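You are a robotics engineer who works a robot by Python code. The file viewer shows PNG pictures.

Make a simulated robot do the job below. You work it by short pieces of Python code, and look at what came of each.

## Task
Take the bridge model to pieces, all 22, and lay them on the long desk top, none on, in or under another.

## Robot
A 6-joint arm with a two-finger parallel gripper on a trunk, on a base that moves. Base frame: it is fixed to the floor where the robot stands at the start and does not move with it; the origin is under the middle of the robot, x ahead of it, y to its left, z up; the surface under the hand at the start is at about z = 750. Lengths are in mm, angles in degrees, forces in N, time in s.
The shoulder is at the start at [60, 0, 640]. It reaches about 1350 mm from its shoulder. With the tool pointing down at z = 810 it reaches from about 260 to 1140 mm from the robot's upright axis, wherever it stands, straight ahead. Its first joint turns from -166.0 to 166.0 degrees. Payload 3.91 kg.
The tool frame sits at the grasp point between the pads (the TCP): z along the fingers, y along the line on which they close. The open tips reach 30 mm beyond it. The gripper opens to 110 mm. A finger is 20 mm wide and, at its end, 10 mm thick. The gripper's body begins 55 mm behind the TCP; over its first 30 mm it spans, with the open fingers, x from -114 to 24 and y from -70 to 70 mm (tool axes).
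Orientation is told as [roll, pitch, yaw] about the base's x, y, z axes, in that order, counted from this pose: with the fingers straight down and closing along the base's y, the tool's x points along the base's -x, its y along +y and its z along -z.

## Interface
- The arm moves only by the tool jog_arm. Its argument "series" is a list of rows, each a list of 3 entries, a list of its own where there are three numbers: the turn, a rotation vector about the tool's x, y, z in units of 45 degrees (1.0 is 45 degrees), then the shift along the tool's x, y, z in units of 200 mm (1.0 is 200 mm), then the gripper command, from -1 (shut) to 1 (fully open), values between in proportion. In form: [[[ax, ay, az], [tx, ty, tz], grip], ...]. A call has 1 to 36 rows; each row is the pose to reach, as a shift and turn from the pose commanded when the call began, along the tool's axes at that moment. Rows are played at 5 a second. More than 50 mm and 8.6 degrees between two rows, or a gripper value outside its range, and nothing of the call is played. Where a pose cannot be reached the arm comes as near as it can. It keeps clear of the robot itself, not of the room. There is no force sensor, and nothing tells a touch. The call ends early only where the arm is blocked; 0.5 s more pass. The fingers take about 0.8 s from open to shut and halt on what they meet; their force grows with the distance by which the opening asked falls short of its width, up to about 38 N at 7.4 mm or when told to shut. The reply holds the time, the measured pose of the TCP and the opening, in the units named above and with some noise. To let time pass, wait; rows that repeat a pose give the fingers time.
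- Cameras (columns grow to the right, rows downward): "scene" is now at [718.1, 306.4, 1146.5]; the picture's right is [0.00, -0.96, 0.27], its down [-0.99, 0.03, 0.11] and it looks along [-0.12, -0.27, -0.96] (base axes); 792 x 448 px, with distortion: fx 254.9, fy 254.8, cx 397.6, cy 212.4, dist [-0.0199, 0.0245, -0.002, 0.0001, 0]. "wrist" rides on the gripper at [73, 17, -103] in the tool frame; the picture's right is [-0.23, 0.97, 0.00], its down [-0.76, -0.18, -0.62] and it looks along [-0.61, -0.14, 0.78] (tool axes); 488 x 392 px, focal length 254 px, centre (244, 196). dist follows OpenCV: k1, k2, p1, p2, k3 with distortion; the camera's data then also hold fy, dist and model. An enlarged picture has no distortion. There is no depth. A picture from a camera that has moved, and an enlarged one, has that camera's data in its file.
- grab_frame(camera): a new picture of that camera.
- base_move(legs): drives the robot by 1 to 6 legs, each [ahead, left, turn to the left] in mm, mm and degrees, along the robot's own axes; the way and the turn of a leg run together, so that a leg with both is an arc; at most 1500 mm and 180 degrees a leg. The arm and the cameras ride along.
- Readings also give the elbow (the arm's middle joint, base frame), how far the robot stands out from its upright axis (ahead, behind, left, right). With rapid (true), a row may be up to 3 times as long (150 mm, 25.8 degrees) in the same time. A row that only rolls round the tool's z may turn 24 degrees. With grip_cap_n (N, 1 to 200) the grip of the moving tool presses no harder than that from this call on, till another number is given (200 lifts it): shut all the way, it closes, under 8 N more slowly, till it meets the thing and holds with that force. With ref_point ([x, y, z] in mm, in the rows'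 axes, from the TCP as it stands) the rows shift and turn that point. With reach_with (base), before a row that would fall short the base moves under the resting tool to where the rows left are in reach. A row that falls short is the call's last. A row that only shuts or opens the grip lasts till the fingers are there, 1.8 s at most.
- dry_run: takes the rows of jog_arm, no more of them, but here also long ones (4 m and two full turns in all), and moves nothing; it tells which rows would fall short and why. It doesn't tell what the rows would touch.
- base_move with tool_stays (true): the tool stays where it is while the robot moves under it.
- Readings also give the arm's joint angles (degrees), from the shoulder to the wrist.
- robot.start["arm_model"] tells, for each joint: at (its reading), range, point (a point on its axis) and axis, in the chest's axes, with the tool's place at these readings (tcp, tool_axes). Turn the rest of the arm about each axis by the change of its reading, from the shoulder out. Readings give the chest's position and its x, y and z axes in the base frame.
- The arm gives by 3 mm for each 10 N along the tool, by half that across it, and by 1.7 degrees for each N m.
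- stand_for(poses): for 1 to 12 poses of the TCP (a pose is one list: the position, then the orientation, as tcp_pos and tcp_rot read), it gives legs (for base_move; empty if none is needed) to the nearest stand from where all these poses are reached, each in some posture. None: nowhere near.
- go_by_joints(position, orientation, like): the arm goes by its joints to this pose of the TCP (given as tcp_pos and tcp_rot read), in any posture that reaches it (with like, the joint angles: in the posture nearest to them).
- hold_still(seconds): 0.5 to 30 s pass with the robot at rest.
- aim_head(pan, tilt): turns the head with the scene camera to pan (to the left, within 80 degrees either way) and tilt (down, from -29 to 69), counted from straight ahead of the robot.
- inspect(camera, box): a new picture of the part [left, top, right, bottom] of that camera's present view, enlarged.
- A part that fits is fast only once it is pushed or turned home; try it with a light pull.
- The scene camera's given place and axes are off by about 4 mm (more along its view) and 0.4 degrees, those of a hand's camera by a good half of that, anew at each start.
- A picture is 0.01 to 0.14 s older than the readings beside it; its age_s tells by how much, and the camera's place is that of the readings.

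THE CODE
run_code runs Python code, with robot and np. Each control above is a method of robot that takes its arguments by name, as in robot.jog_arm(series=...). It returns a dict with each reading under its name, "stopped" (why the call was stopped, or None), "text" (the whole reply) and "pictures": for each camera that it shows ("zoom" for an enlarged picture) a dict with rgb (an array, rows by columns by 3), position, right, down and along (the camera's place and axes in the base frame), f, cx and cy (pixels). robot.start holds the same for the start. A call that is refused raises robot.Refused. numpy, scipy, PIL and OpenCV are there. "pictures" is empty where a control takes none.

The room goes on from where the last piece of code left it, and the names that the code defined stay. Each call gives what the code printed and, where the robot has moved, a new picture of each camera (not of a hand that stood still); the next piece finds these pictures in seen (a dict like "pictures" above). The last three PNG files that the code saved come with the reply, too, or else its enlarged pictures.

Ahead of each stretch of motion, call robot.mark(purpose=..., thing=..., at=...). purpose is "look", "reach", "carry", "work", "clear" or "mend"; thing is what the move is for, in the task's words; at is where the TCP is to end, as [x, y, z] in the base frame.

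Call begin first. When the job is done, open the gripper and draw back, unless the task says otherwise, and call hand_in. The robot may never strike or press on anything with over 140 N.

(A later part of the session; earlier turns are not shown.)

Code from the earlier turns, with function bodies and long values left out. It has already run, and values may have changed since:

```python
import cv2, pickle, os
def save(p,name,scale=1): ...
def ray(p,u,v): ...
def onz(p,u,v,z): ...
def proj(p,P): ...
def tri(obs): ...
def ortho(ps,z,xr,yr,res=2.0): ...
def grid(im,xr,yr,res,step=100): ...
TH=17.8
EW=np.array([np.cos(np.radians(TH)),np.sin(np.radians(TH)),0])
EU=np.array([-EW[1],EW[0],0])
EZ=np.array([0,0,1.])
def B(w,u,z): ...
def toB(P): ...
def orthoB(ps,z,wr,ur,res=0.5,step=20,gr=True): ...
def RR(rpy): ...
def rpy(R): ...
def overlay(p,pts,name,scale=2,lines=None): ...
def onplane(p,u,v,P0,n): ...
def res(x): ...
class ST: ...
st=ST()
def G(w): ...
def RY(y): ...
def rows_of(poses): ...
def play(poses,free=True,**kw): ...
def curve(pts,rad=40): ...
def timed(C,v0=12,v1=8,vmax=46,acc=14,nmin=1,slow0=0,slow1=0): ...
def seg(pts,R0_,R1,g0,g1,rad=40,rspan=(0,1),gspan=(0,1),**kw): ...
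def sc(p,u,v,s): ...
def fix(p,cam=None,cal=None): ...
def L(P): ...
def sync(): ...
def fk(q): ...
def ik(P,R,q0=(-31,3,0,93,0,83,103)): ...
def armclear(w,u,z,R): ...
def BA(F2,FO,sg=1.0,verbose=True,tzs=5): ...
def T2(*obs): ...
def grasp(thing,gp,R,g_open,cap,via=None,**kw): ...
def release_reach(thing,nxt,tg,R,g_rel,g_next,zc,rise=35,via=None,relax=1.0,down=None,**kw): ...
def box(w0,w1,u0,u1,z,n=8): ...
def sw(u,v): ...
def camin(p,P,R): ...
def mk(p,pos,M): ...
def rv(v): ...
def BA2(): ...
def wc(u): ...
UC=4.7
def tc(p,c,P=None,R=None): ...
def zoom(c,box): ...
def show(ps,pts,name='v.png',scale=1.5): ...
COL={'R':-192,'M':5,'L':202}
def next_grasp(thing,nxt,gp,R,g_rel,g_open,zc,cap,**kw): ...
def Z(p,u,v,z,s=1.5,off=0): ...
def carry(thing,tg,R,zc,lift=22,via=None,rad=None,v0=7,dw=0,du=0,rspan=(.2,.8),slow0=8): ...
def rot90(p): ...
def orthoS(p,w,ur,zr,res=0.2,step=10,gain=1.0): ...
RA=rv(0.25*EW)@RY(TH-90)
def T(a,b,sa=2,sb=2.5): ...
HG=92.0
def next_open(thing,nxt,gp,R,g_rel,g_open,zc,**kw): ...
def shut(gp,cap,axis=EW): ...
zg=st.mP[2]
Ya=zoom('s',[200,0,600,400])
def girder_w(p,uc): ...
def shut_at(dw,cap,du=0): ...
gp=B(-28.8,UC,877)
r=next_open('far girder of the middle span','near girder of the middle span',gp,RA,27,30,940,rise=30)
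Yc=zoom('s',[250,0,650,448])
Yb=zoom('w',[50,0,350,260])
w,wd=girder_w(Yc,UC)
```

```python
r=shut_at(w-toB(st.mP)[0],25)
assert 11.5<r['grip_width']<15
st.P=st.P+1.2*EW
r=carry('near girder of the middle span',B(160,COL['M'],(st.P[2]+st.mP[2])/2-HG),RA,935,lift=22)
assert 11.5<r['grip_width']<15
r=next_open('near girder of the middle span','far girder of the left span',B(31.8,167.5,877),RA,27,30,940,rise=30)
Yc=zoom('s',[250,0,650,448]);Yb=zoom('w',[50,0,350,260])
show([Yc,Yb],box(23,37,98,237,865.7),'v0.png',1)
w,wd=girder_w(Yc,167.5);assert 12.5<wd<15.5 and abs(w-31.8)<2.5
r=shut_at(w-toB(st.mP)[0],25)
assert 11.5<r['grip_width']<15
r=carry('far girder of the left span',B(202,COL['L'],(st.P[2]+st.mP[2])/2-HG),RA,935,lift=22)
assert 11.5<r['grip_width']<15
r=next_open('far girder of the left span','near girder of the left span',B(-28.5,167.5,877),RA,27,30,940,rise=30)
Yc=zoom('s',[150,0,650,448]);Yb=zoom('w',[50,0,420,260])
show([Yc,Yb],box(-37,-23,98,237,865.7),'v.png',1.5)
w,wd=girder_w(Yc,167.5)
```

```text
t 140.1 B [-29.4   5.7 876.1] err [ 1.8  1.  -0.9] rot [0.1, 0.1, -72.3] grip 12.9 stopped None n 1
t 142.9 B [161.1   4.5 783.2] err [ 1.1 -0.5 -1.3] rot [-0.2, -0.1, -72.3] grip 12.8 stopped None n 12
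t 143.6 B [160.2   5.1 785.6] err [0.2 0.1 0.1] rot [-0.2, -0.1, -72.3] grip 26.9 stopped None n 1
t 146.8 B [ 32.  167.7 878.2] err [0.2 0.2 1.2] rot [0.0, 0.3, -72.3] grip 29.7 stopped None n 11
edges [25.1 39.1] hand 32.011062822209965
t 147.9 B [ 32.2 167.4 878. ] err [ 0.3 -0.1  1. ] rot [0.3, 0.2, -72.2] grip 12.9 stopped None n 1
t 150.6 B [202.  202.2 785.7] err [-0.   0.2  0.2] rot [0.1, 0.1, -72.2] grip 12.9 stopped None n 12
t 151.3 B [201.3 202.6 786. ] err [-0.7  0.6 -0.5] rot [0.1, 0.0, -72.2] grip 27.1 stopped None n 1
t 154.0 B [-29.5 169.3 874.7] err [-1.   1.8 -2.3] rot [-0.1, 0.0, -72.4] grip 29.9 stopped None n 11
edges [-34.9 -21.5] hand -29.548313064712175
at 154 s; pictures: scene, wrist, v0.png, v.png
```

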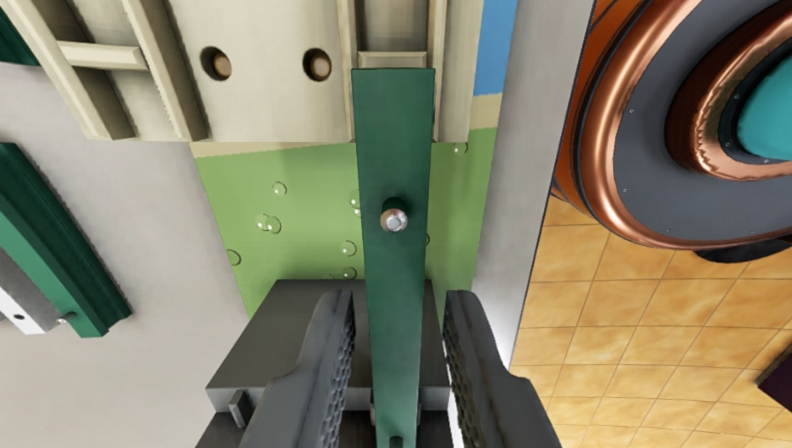

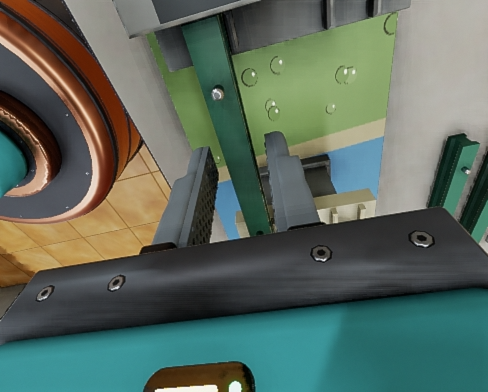

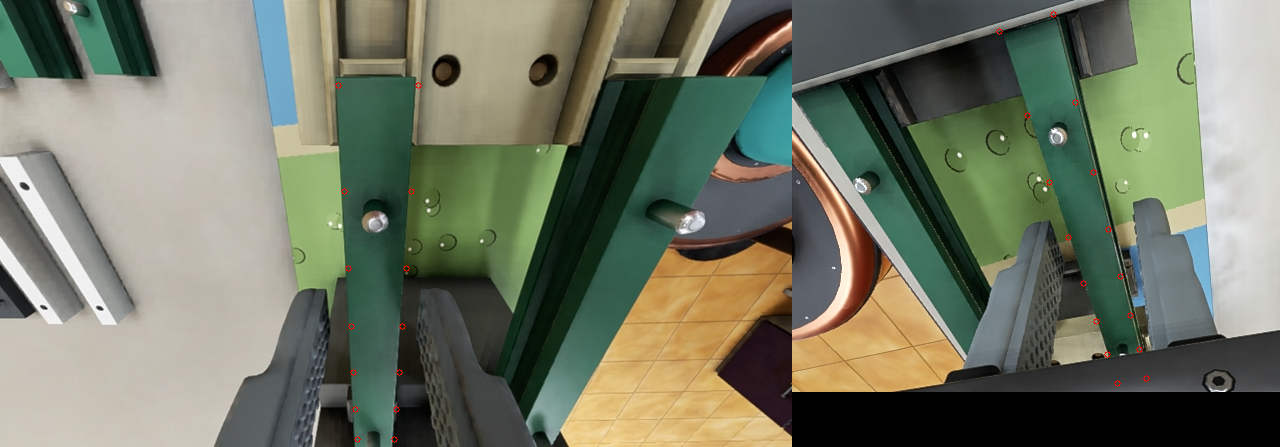

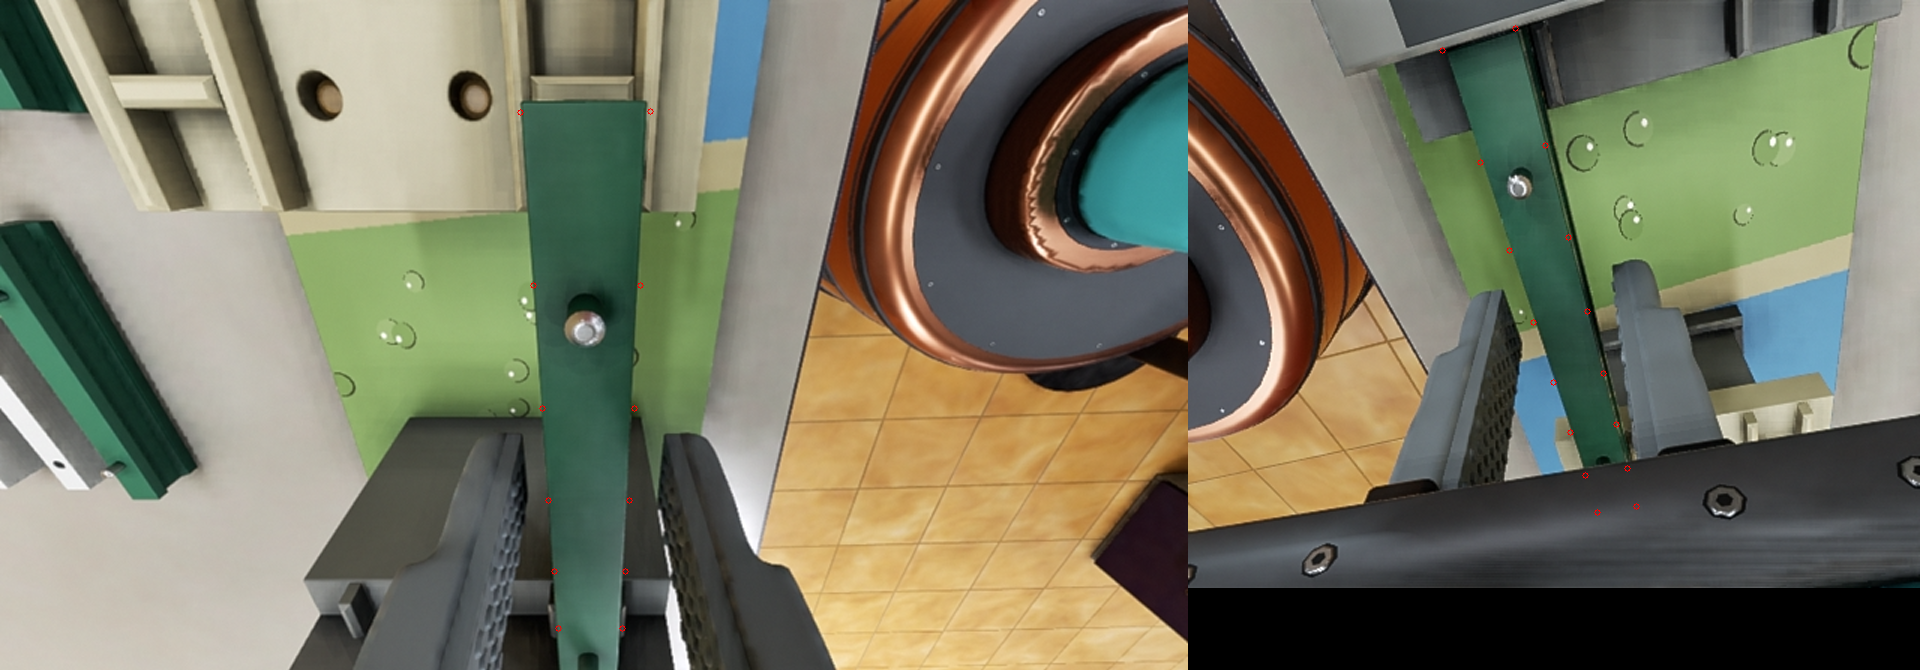

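```python
print('cap holes',Z(Yc,320,96,844),Z(Yc,470,96,844),'edge',Z(Yc,400,211,844),Z(Yc,696,211,844),Z(Yc,138,210,844))
r=shut_at(w-toB(st.mP)[0],25)
assert 11.5<r['grip_width']<15
r=carry('near girder of the left span',B(160,COL['L'],(st.P[2]+2*st.mP[2])/3-HG),RA,935,lift=22)
assert 11.5<r['grip_width']<15
RB=rv(0.25*EW)@RY(TH)
ps=release_reach('near girder of the left span','left pier cap',B(1.5,95.5,900),RB,27,58,945,rise=35,acc=12,rspan=(.13,.9))
print(len(ps));print(np.array([np.r_[toB(p),rpy(R)[2],g] for p,R,g in ps]))
```

```text
cap holes [ 13.1  94.4 844. ] [-10.3  94.5 844. ] edge [  4.4 112.  844. ] [-47.5 112.2 844. ] [ 50.3 111.6 844. ]
t 155.1 B [-28.1 169.6 876. ] err [-0.9  2.1 -1. ] rot [-0.2, -0.1, -72.4] grip 13.0 stopped None n 1
t 157.7 B [159.3 201.9 783.5] err [-0.7 -0.1 -0.8] rot [-0.2, -0.1, -72.4] grip 13.0 stopped None n 12
t 158.3 B [158.6 202.1 783.2] err [-1.4  0.1 -2.1] rot [0.2, 0.0, -72.4] grip 27.1 stopped None n 1
20
[[160.  202.  793.5 -72.2  27. ]
 [160.  202.  804.4 -72.2  27. ]
 [160.  202.  818.  -72.2  27. ]
 [160.  202.  834.5 -70.6  27. ]
 [159.3 201.5 853.7 -64.9  27. ]
 [156.7 199.8 875.2 -58.3  27. ]
 [151.1 196.  896.2 -51.   28.9]
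 [141.8 189.7 915.2 -43.3  32.9]
 [128.3 180.7 930.1 -35.3  37. ]
 [111.8 169.6 939.6 -27.1  41. ]
 [ 93.8 157.5 944.1 -18.9  45. ]
 [ 75.5 145.2 945.  -10.8  49.1]
 [ 57.1 132.9 945.   -3.1  53.1]
 [ 39.2 120.8 943.7   4.1  57.1]
 [ 23.6 110.4 940.1  10.7  58. ]
 [ 11.3 102.1 933.5  16.4  58. ]
 [  3.8  97.  923.6  17.8  58. ]
 [  1.6  95.5 913.3  17.8  58. ]
 [  1.5  95.5 905.2  17.8  58. ]
 [  1.5  95.5 900.   17.8  58. ]]
at 158 s; pictures: scene, wrist
```

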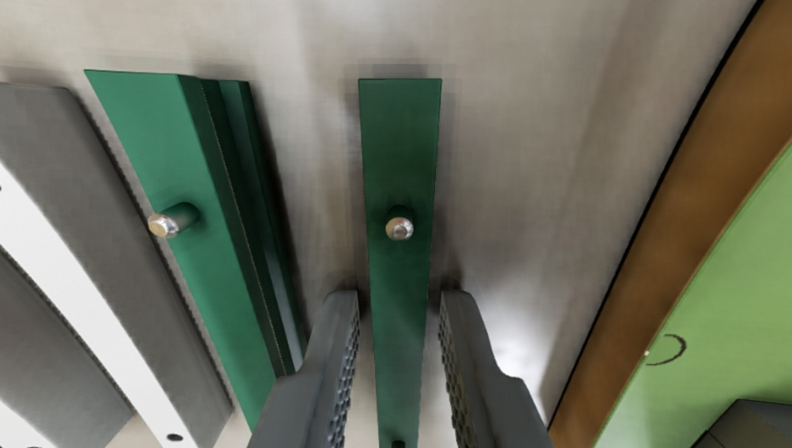

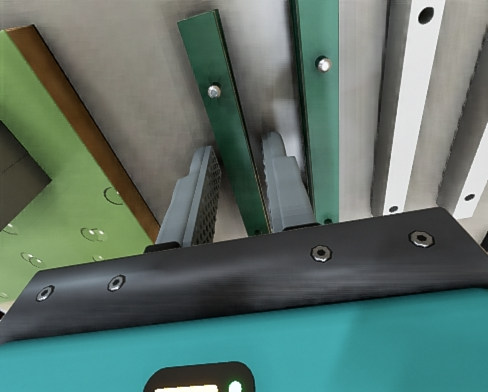

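```python
r=play(ps,free=False)
Yc=zoom('s',[200,60,600,448]);Yb=zoom('w',[50,0,420,260])
def rect(w0,w1,u0,u1,z,n=5): return [B(w,u,z) for u in (u0,u1) for w in np.linspace(w0,w1,n)]
show([Yc,Yb],rect(-48.5,51,77,113.3,844),'v.png',1.5)
```

```text
t 162.9 B [  0.8  94.7 899.1] err [-0.7 -0.8 -0.9] rot [0.3, -0.1, 17.7] grip 58.4 stopped None n 20
at 163 s; pictures: scene, wrist, v.png
```

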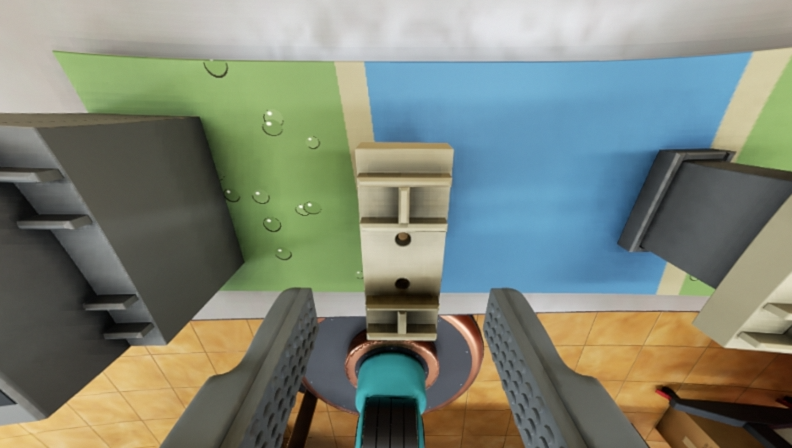

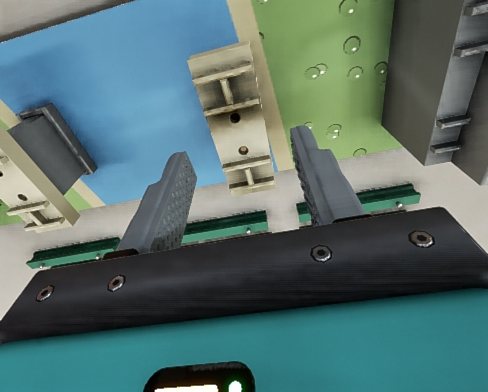

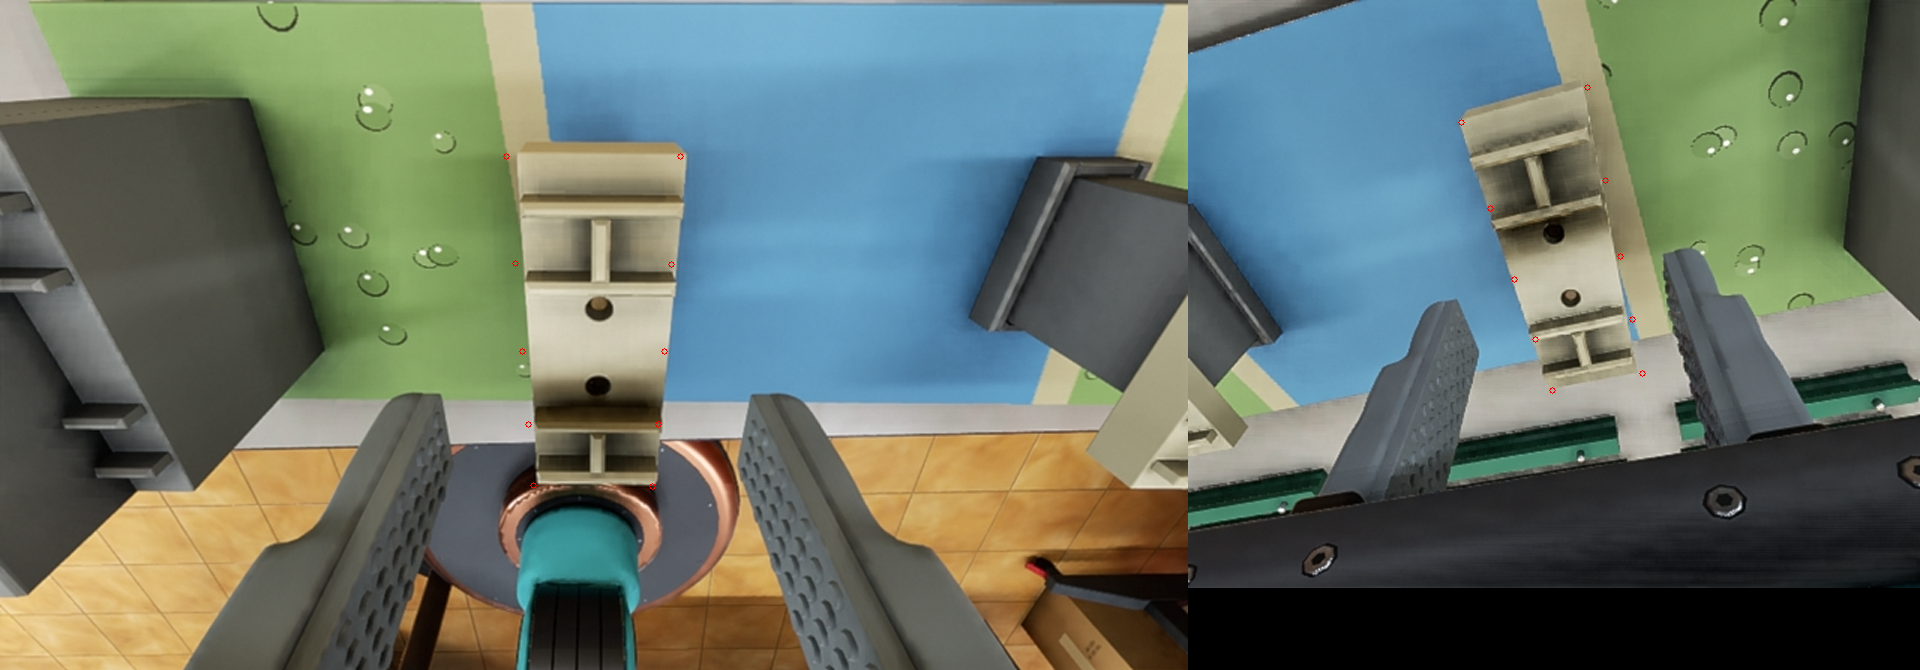

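```python
def TT(a,b):
    X,e=tri([sc(Yc,*a,1.5),sc(Yb,b[0]-1188,b[1],1.5)]);return toB(X),e
print(TT((599,308),(1571,297)),TT((597,385),(1554,233)))
print('far end top',Z(Yc,517,155,844),Z(Yc,686,155,844),'near end top',Z(Yb,1461,121,844,off=1188),Z(Yb,1584,88,844,off=1188))
wf=Z(Yc,600,155,844)[0]
print('bottom',toB(onplane(Yc,*sc(Yc,600,142,1.5)[1:],B(wf,0,0),EW)))
print('footing R',Z(Yc,1036,157,768.6),Z(Yc,970,317,768.6))
print('cap R corner',toB(onplane(Yc,*sc(Yc,1087,451,1.5)[1:],B(-48.5,0,0),EW)),toB(onplane(Yc,*sc(Yc,1124,490,1.5)[1:],B(-48.5,0,0),EW)))
```

```text
(array([ 13.1,  93.8, 842.3]), [0.2, 0.2]) (array([-10.8,  94.1, 842.7]), [0.0, 0.0])
far end top [ 51.2 111.1 844. ] [ 51.1  75.7 844. ] near end top [-48.6  77.1 844. ] [-48.4 112.3 844. ]
bottom [ 51.2  93.5 828.1]
footing R [ 35.5 -71.6 768.6] [-34.9 -72.2 768.6]
cap R corner [-48.5 -68.1 830. ] [-48.5 -64.5 844.5]
at 163 s; pictures: none, as the robot has not moved
```

```python
st.P=st.mP.copy()
r=grasp('left pier cap',B(1.3,94.0,862),RB,52,25)
Yc=zoom('s',[250,60,550,448]);Yb=zoom('w',[100,0,370,260])
show([Yc,Yb],rect(-48.5,51,76.4,111.7,843),'v.png',1.5)
```

```text
t 164.9 B [  2.8  94.3 861.7] err [ 1.5  0.3 -0.3] rot [0.3, 0.1, 17.9] grip 35.0 stopped None n 4
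at 165 s; pictures: scene, wrist, v.png
```

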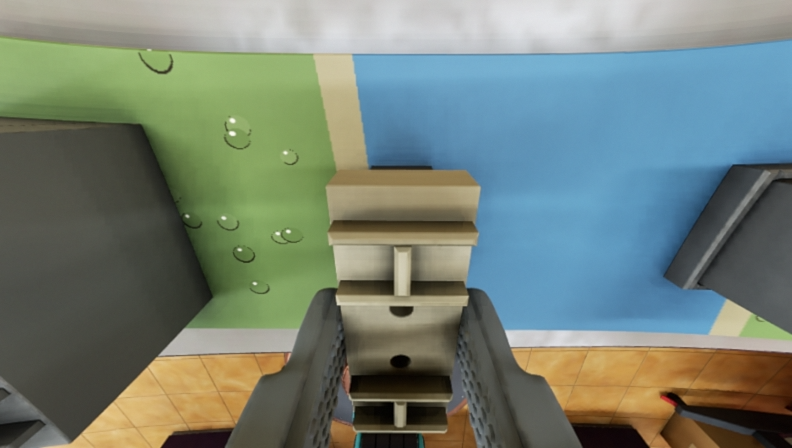

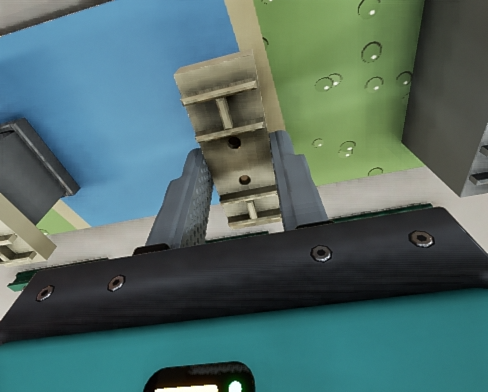

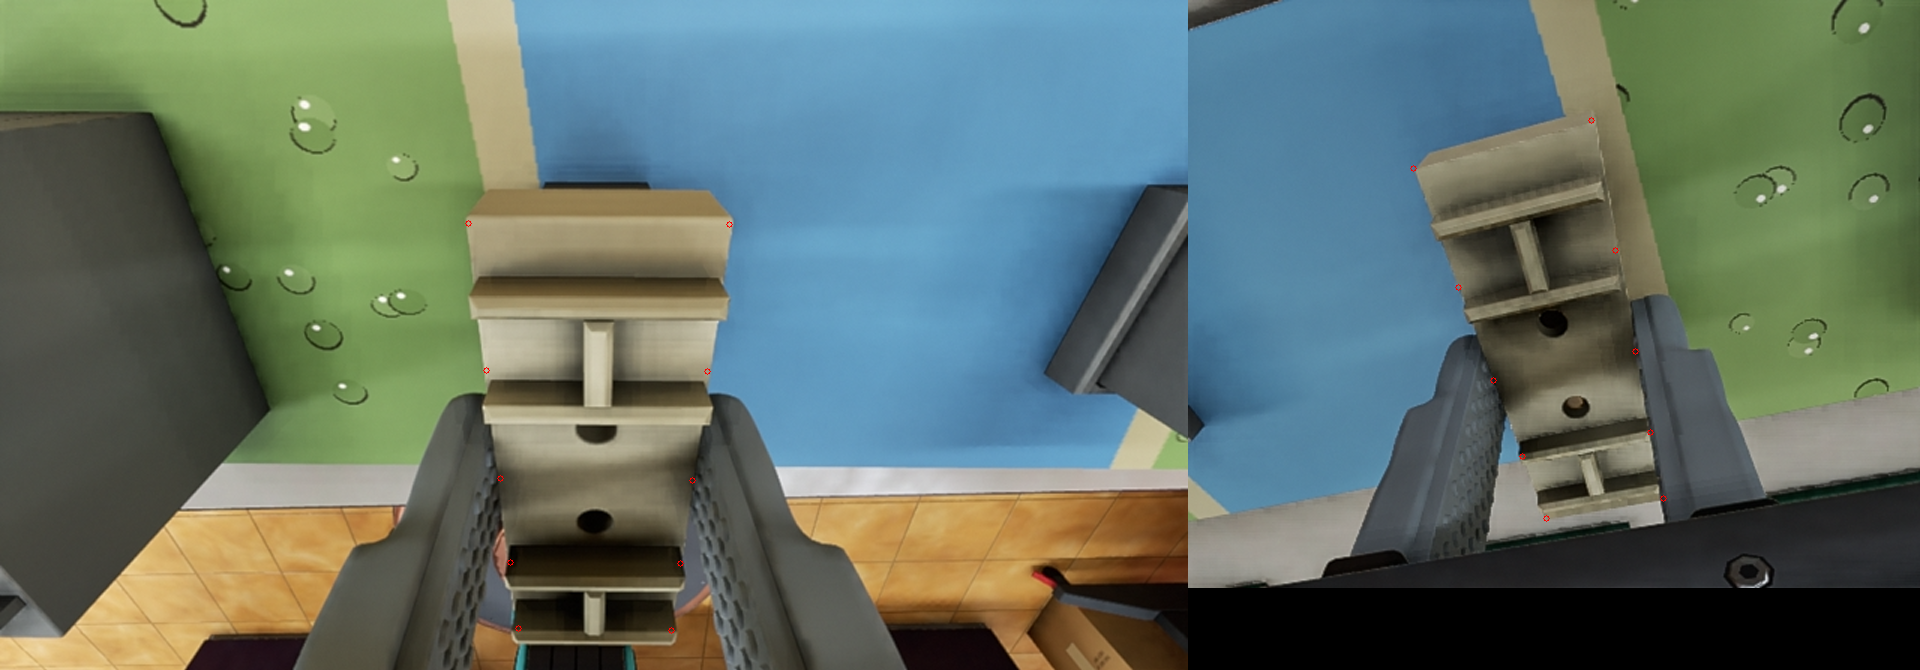

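```python
zg=(st.P[2]+st.mP[2])/2
up=st.P+[0,0,26]
robot.mark(purpose='work',thing='left pier cap',at=L(up))
r=play(seg([st.P,up],st.R,st.R,0,0,v0=4,v1=12,vmax=12,acc=3),free=False)
Yc=zoom('s',[250,60,550,448]);Yb=zoom('w',[100,0,370,260])
show([Yc,Yb],rect(-35,35.5,80,108,768.6,2),'v.png',1.2)
```

```text
t 166.2 B [  1.9  94.8 886.8] err [ 0.6  0.8 -1.2] rot [0.3, 0.2, 17.9] grip 35.0 stopped None n 4
at 166 s; pictures: scene, wrist, v.png
```

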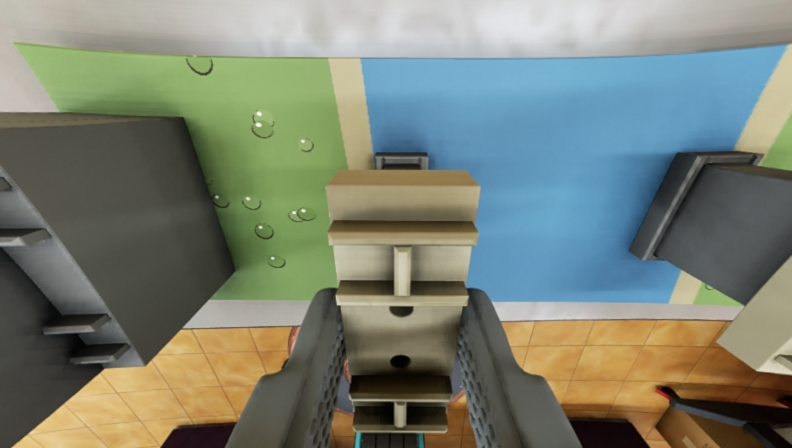

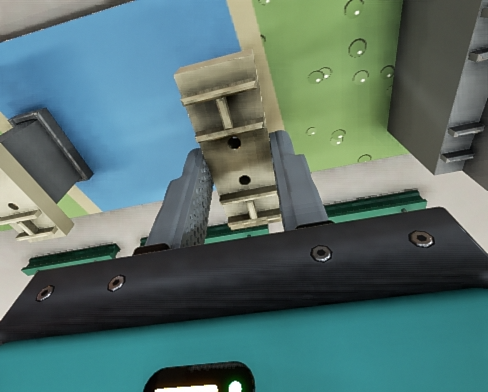

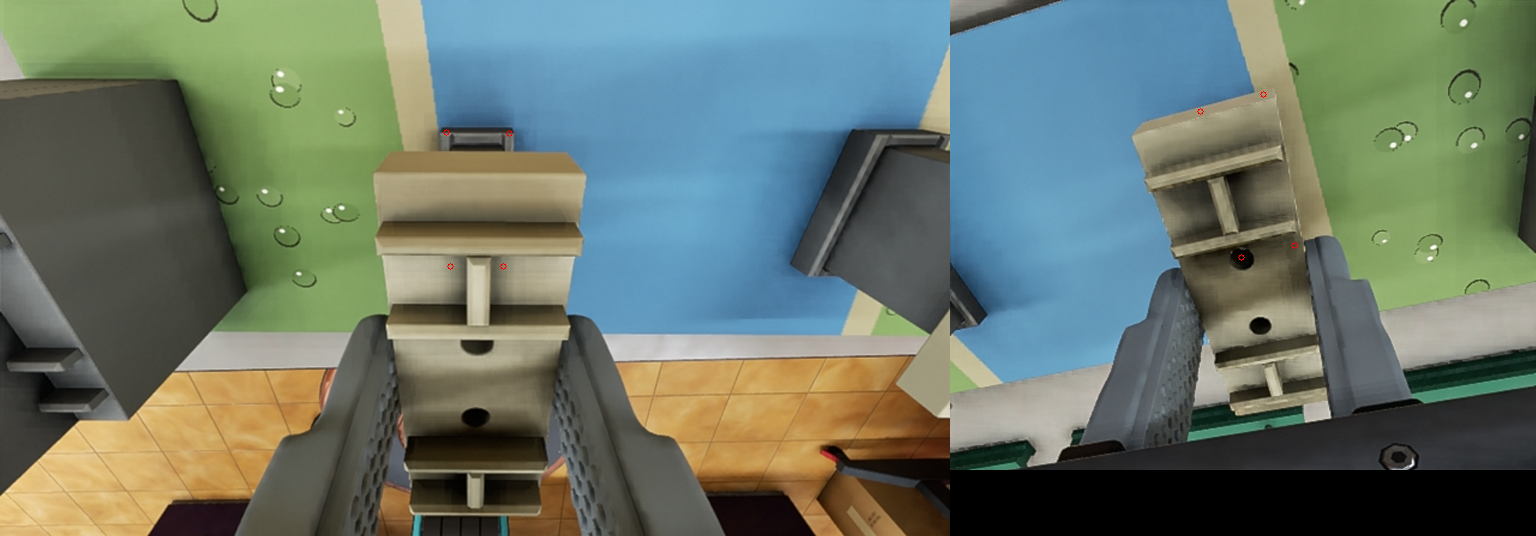

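```python
HC=78.1
r=carry('left pier cap',B(320,340,zg-HC),RB,910,lift=2,v0=14,slow0=0)
assert 33<r['grip_width']<37
Ya=zoom('s',[200,60,600,448]);save(Ya,'a.png')
ps=release_reach('left pier cap','right pier cap',B(1.3,-85.8,895),RB,52,52,925,rise=30,acc=12)
r=play(ps,free=False)
Yc=zoom('s',[200,60,600,448]);Yb=zoom('w',[50,0,420,260])
show([Yc,Yb],rect(-48.5,51,-103.6,-68.2,843.3),'v.png',1.5)
```

```text
t 169.4 B [321.6 340.4 783.1] err [ 1.6  0.4 -0.6] rot [0.3, 0.1, 17.9] grip 35.0 stopped None n 14
t 170.1 B [321.1 341.1 785. ] err [1.1 1.1 0.2] rot [0.2, 0.2, 17.9] grip 52.1 stopped None n 1
t 174.8 B [  2.7 -84.5 893.5] err [ 1.4  1.3 -1.5] rot [0.3, 0.2, 17.9] grip 52.1 stopped None n 17
at 175 s; pictures: scene, wrist, a.png, v.png
```

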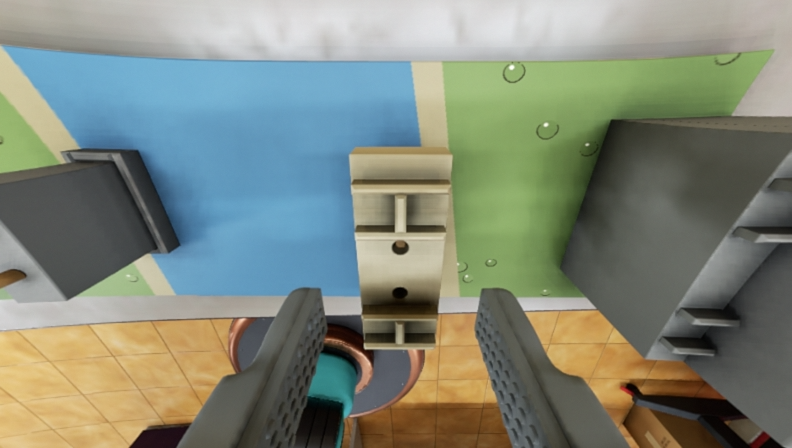

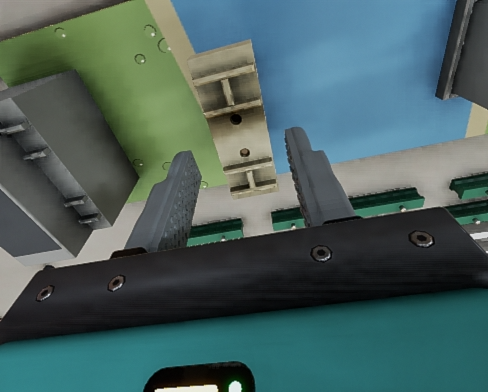

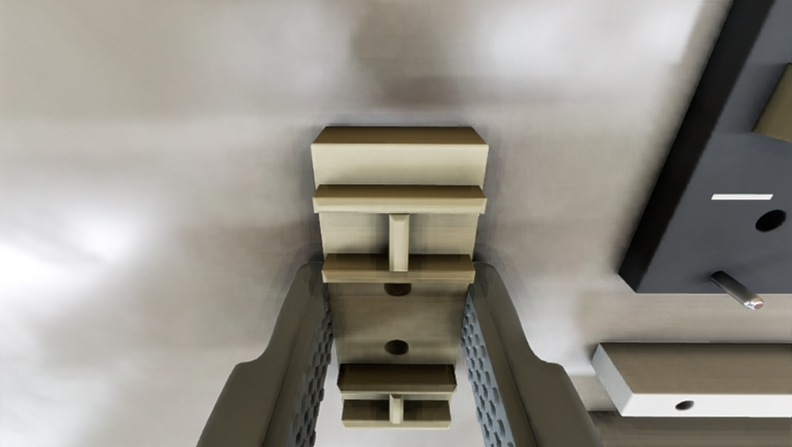

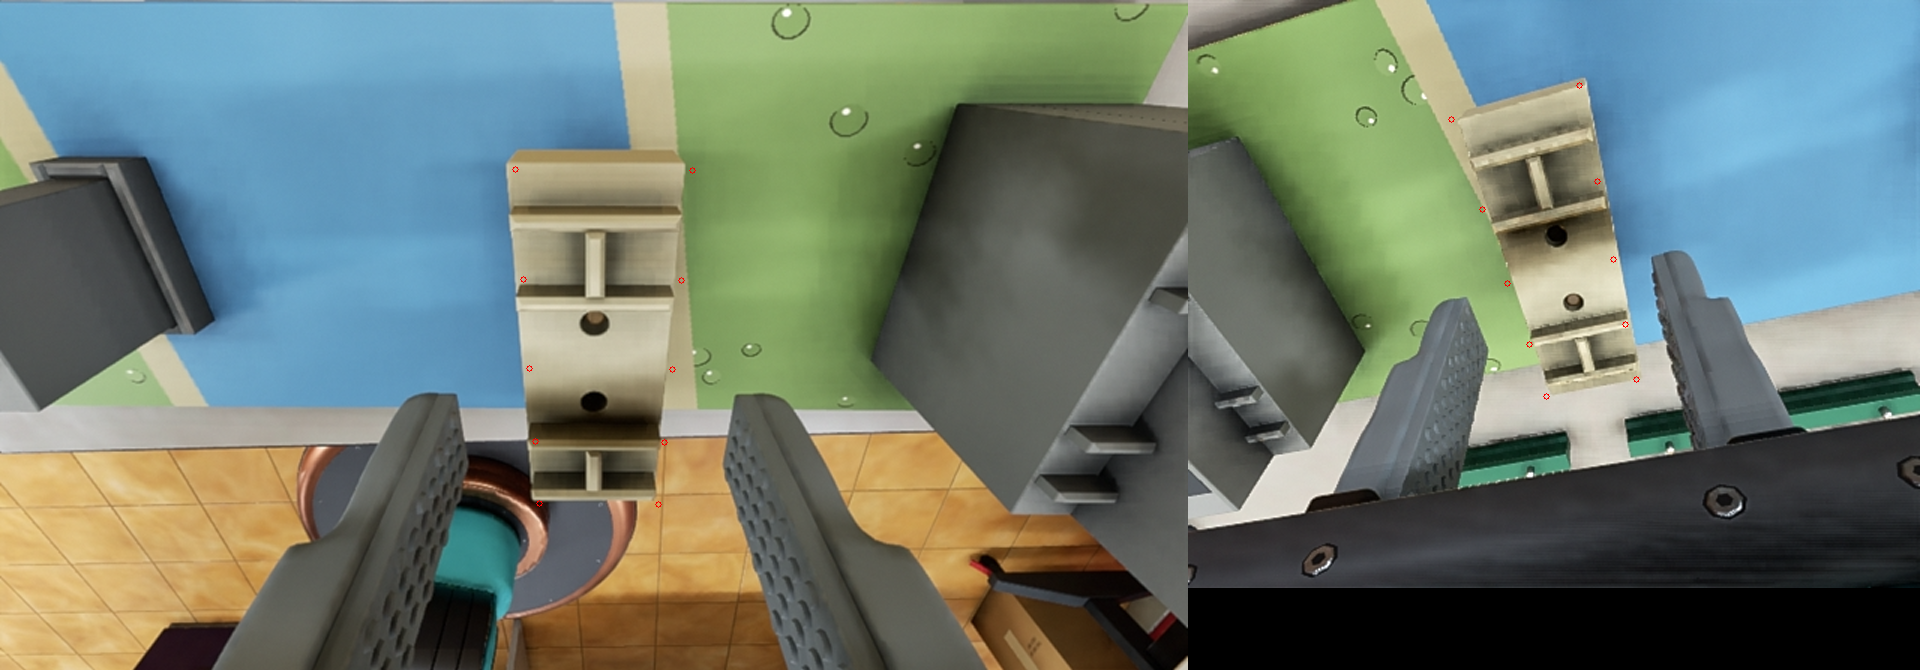

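```python
a,b=TT((595,322),(1573,301))[0],TT((594,401),(1556,236))[0];print(a,b)
c=(a+b)/2
st.P=st.mP.copy()
r=grasp('right pier cap',B(c[0]-0.5,c[1],c[2]+19.5),RB,52,25)
assert 33<r['grip_width']<37
zg=(st.P[2]+st.mP[2])/2
r=carry('right pier cap',B(190,340,zg-HC),RB,925,lift=20,v0=5,via=[B(165,170,925)])
assert 33<r['grip_width']<37
Ya=zoom('s',[200,60,600,448]);save(Ya,'a.png')
ps=release_reach('right pier cap','left pier',B(1.3,94.5,888),RB,52,40,925,rise=30,acc=12,via=[B(140,170,925)])
r=play(ps,free=False)
Yc=zoom('s',[200,60,600,448]);Yb=zoom('w',[50,0,420,260])
show([Yc,Yb],rect(-29,31.5,84.5,104.5,830,2),'v.png',1.5)
```

```text
[ 13.8 -84.4 841.6] [-10.1 -84.3 842.4]
t 176.7 B [  0.2 -86.1 863. ] err [-1.2 -1.8  1.5] rot [0.4, 0.0, 17.9] grip 34.7 stopped None n 3
t 180.8 B [190.1 339.  784. ] err [ 0.1 -1.  -0.1] rot [0.3, 0.1, 17.9] grip 34.7 stopped None n 19
t 182.0 B [189.  340.3 784.3] err [-1.   0.3 -0.8] rot [0.3, 0.1, 17.9] grip 52.2 stopped None n 1
t 185.1 B [ -0.8  92.  887.9] err [-2.1 -2.5 -0.1] rot [0.2, 0.2, 17.9] grip 40.0 stopped None n 13
at 185 s; pictures: scene, wrist, a.png, v.png
```

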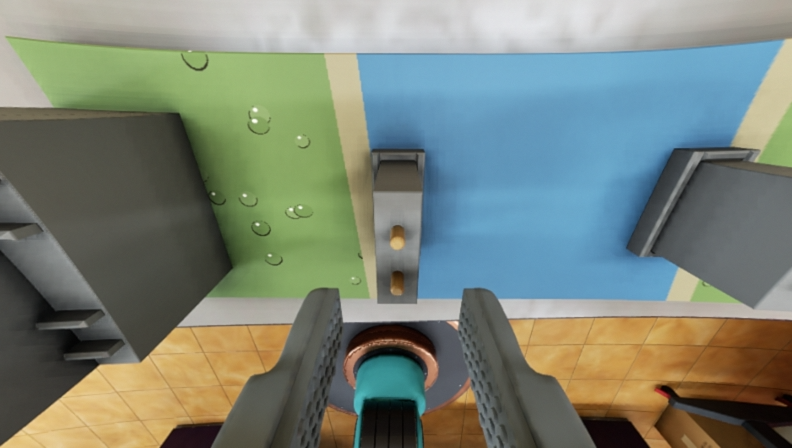

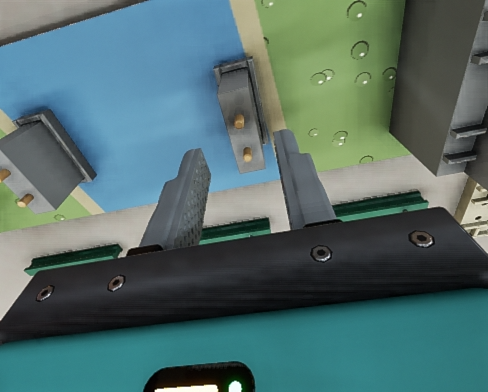

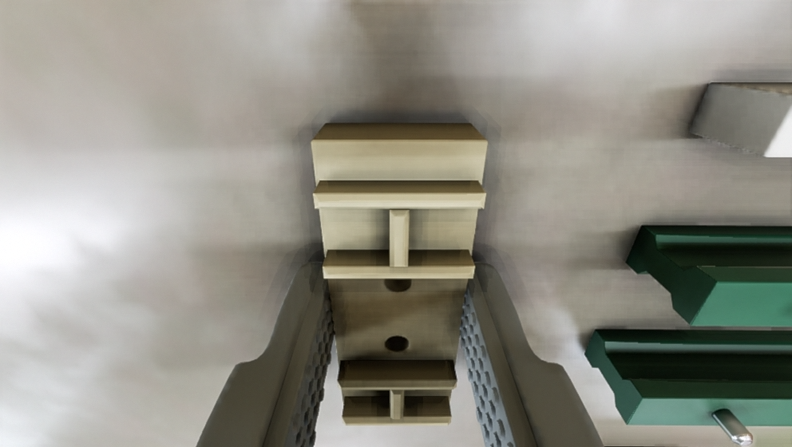

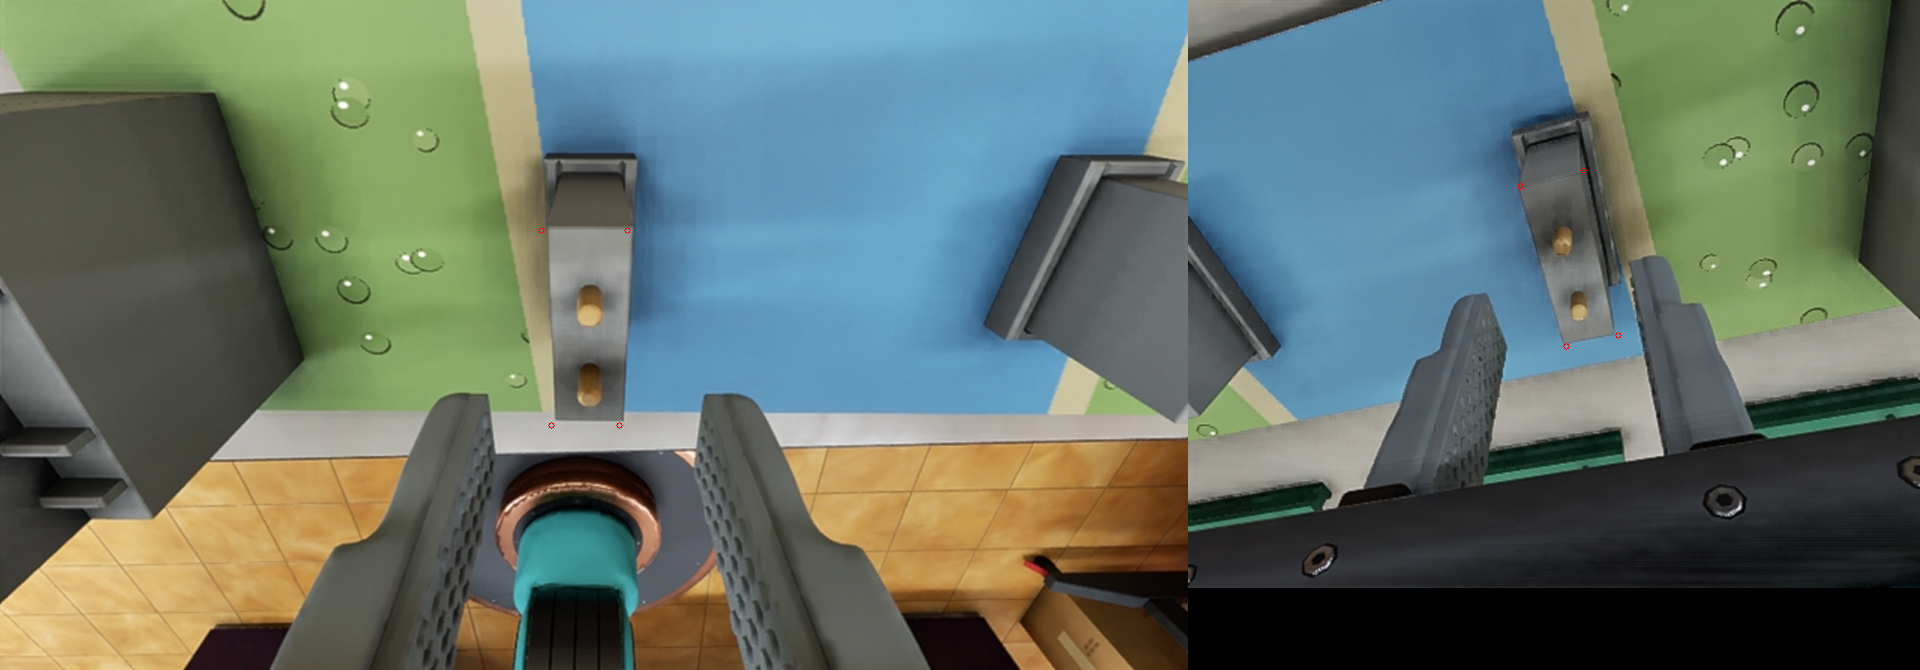

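```python
cs=[TT((548,226),(1614,333)),TT((633,226),(1563,342)),TT((555,420),(1582,170)),TT((623,420),(1520,185))];print(cs)
c=np.mean([x[0] for x in cs],0);print(c)
st.P=st.mP.copy()
r=grasp('left pier',B(c[0],c[1],c[2]),RB,38,25)
assert 17<r['grip_width']<22
zg=(st.P[2]+st.mP[2])/2;du=c[1]-toB(st.mP)[1];print(du)
up=st.P+[0,0,30]+0.6*du*EU
robot.mark(purpose='work',thing='left pier',at=L(up))
r=play(seg([st.P+0.6*du*EU,up],st.R,st.R,0,0,v0=4,v1=12,vmax=12,acc=3),free=False)
Yc=zoom('s',[300,120,500,400]);Yb=zoom('w',[150,20,330,240])
show([Yc,Yb],[B(0,0,0)],'v.png',1.5)
```

```text
[(array([ 31.6, 103.1, 827.7]), [0.0, 0.0]), (array([ 31.5,  83.1, 827.1]), [0.2, 0.2]), (array([-28.7, 103.7, 828.3]), [0.4, 0.4]), (array([-28.7,  83.8, 828.1]), [0.5, 0.5])]
[  1.4  93.4 827.8]
t 187.2 B [  1.5  95.7 829.5] err [0.1 2.3 1.7] rot [0.0, 0.1, 17.8] grip 19.6 stopped None n 5
-2.2922559359755184
t 188.5 B [  0.7  93.2 860.1] err [-0.7  1.2  2.3] rot [0.0, 0.2, 17.8] grip 19.2 stopped None n 4
at 189 s; pictures: scene, wrist, v.png
```

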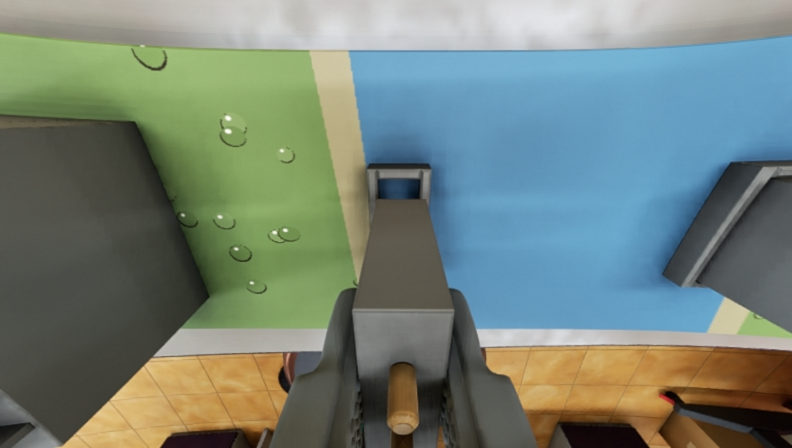

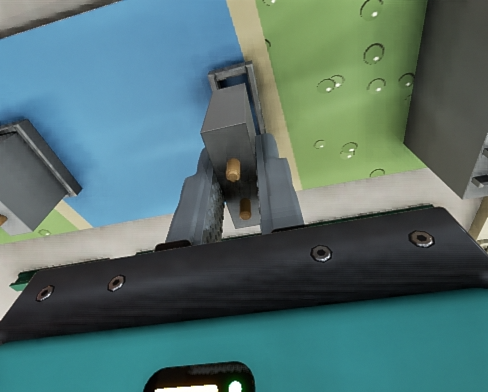

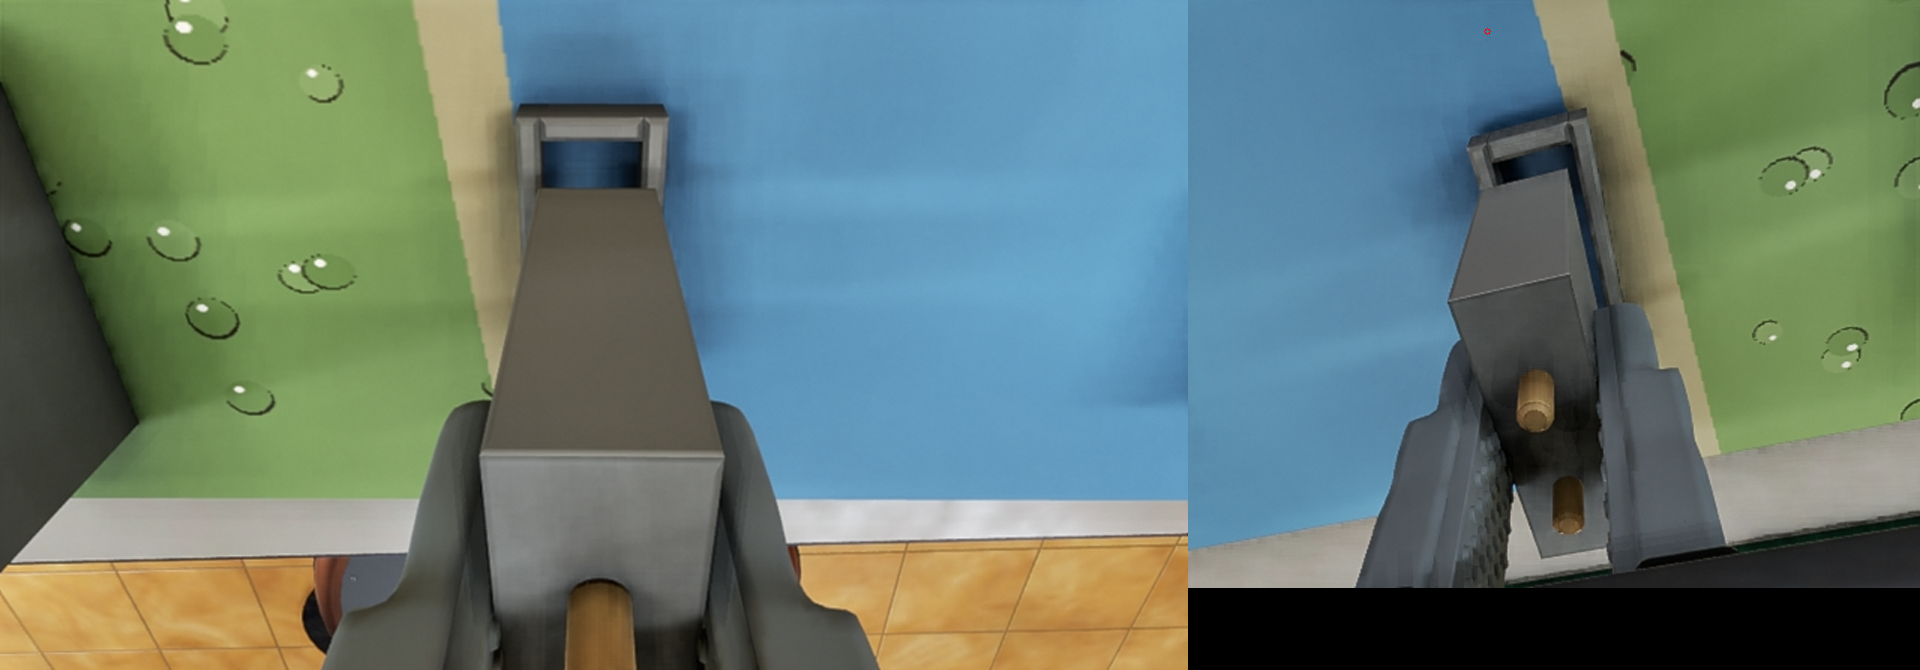

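```python
top=TT((481,455),(1605,545))
tp=toB(onz(Yc,*sc(Yc,600,455,1.5)[1:],858.4));print(tp,toB(onplane(Yc,*sc(Yc,598,189,1.5)[1:],B(tp[0],0,0),EW)))
HP=17.0
r=carry('left pier',B(320,425,st.P[2]-30-HP),RB,890,lift=2,v0=14,slow0=0)
assert 17<r['grip_width']<22
Ya=zoom('s',[200,60,600,448]);save(Ya,'a.png')
```

```text
[ 28.5  92.9 858.4] [ 28.5  92.4 797.2]
t 192.2 B [320.3 428.1 811.2] err [0.3 3.1 0.4] rot [0.0, 0.2, 17.8] grip 19.2 stopped None n 15
at 192 s; pictures: scene, wrist, a.png
```

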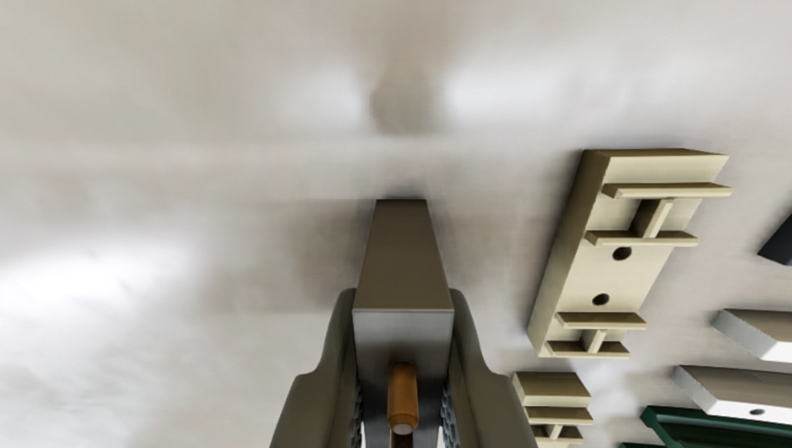

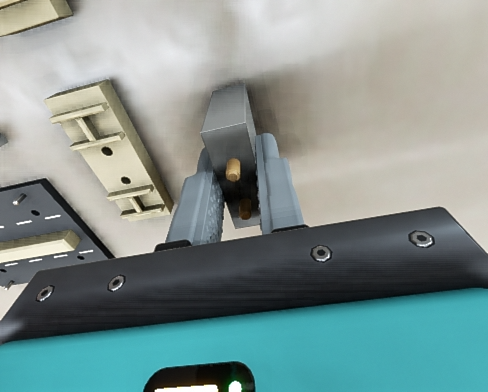

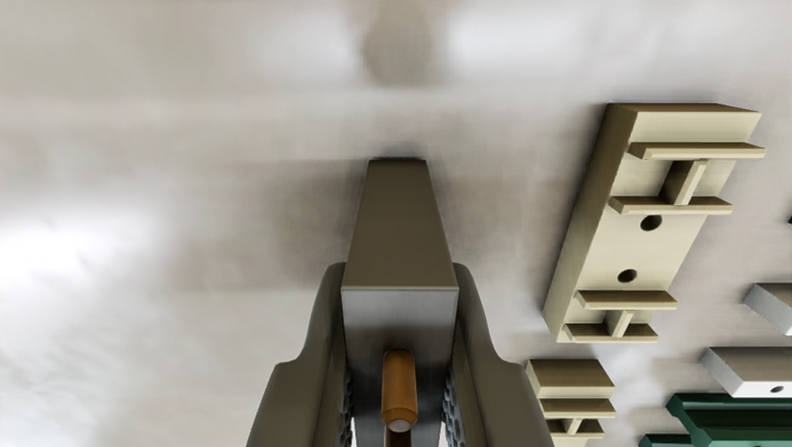

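```python
st.P=st.P+(1.5*EU+1.0*EZ)
ps=release_reach('left pier','right pier',B(1.3,-85.3,880),RB,38,38,915,rise=50,acc=12,relax=0.5)
r=play(ps,free=False)
Yc=zoom('s',[200,60,600,448]);Yb=zoom('w',[50,0,420,260])
show([Yc,Yb],rect(-29,31.5,-95.3,-75.3,829,2),'v.png',1.5)
```

```text
t 192.8 B [320.7 426.5 812.4] err [ 0.7 -0.   0.1] rot [-0.1, 0.2, 17.7] grip 38.2 stopped None n 1
t 197.7 B [  1.1 -85.8 880.6] err [-0.2 -0.5  0.6] rot [0.2, 0.0, 17.7] grip 38.2 stopped None n 18
at 198 s; pictures: scene, wrist, v.png
```

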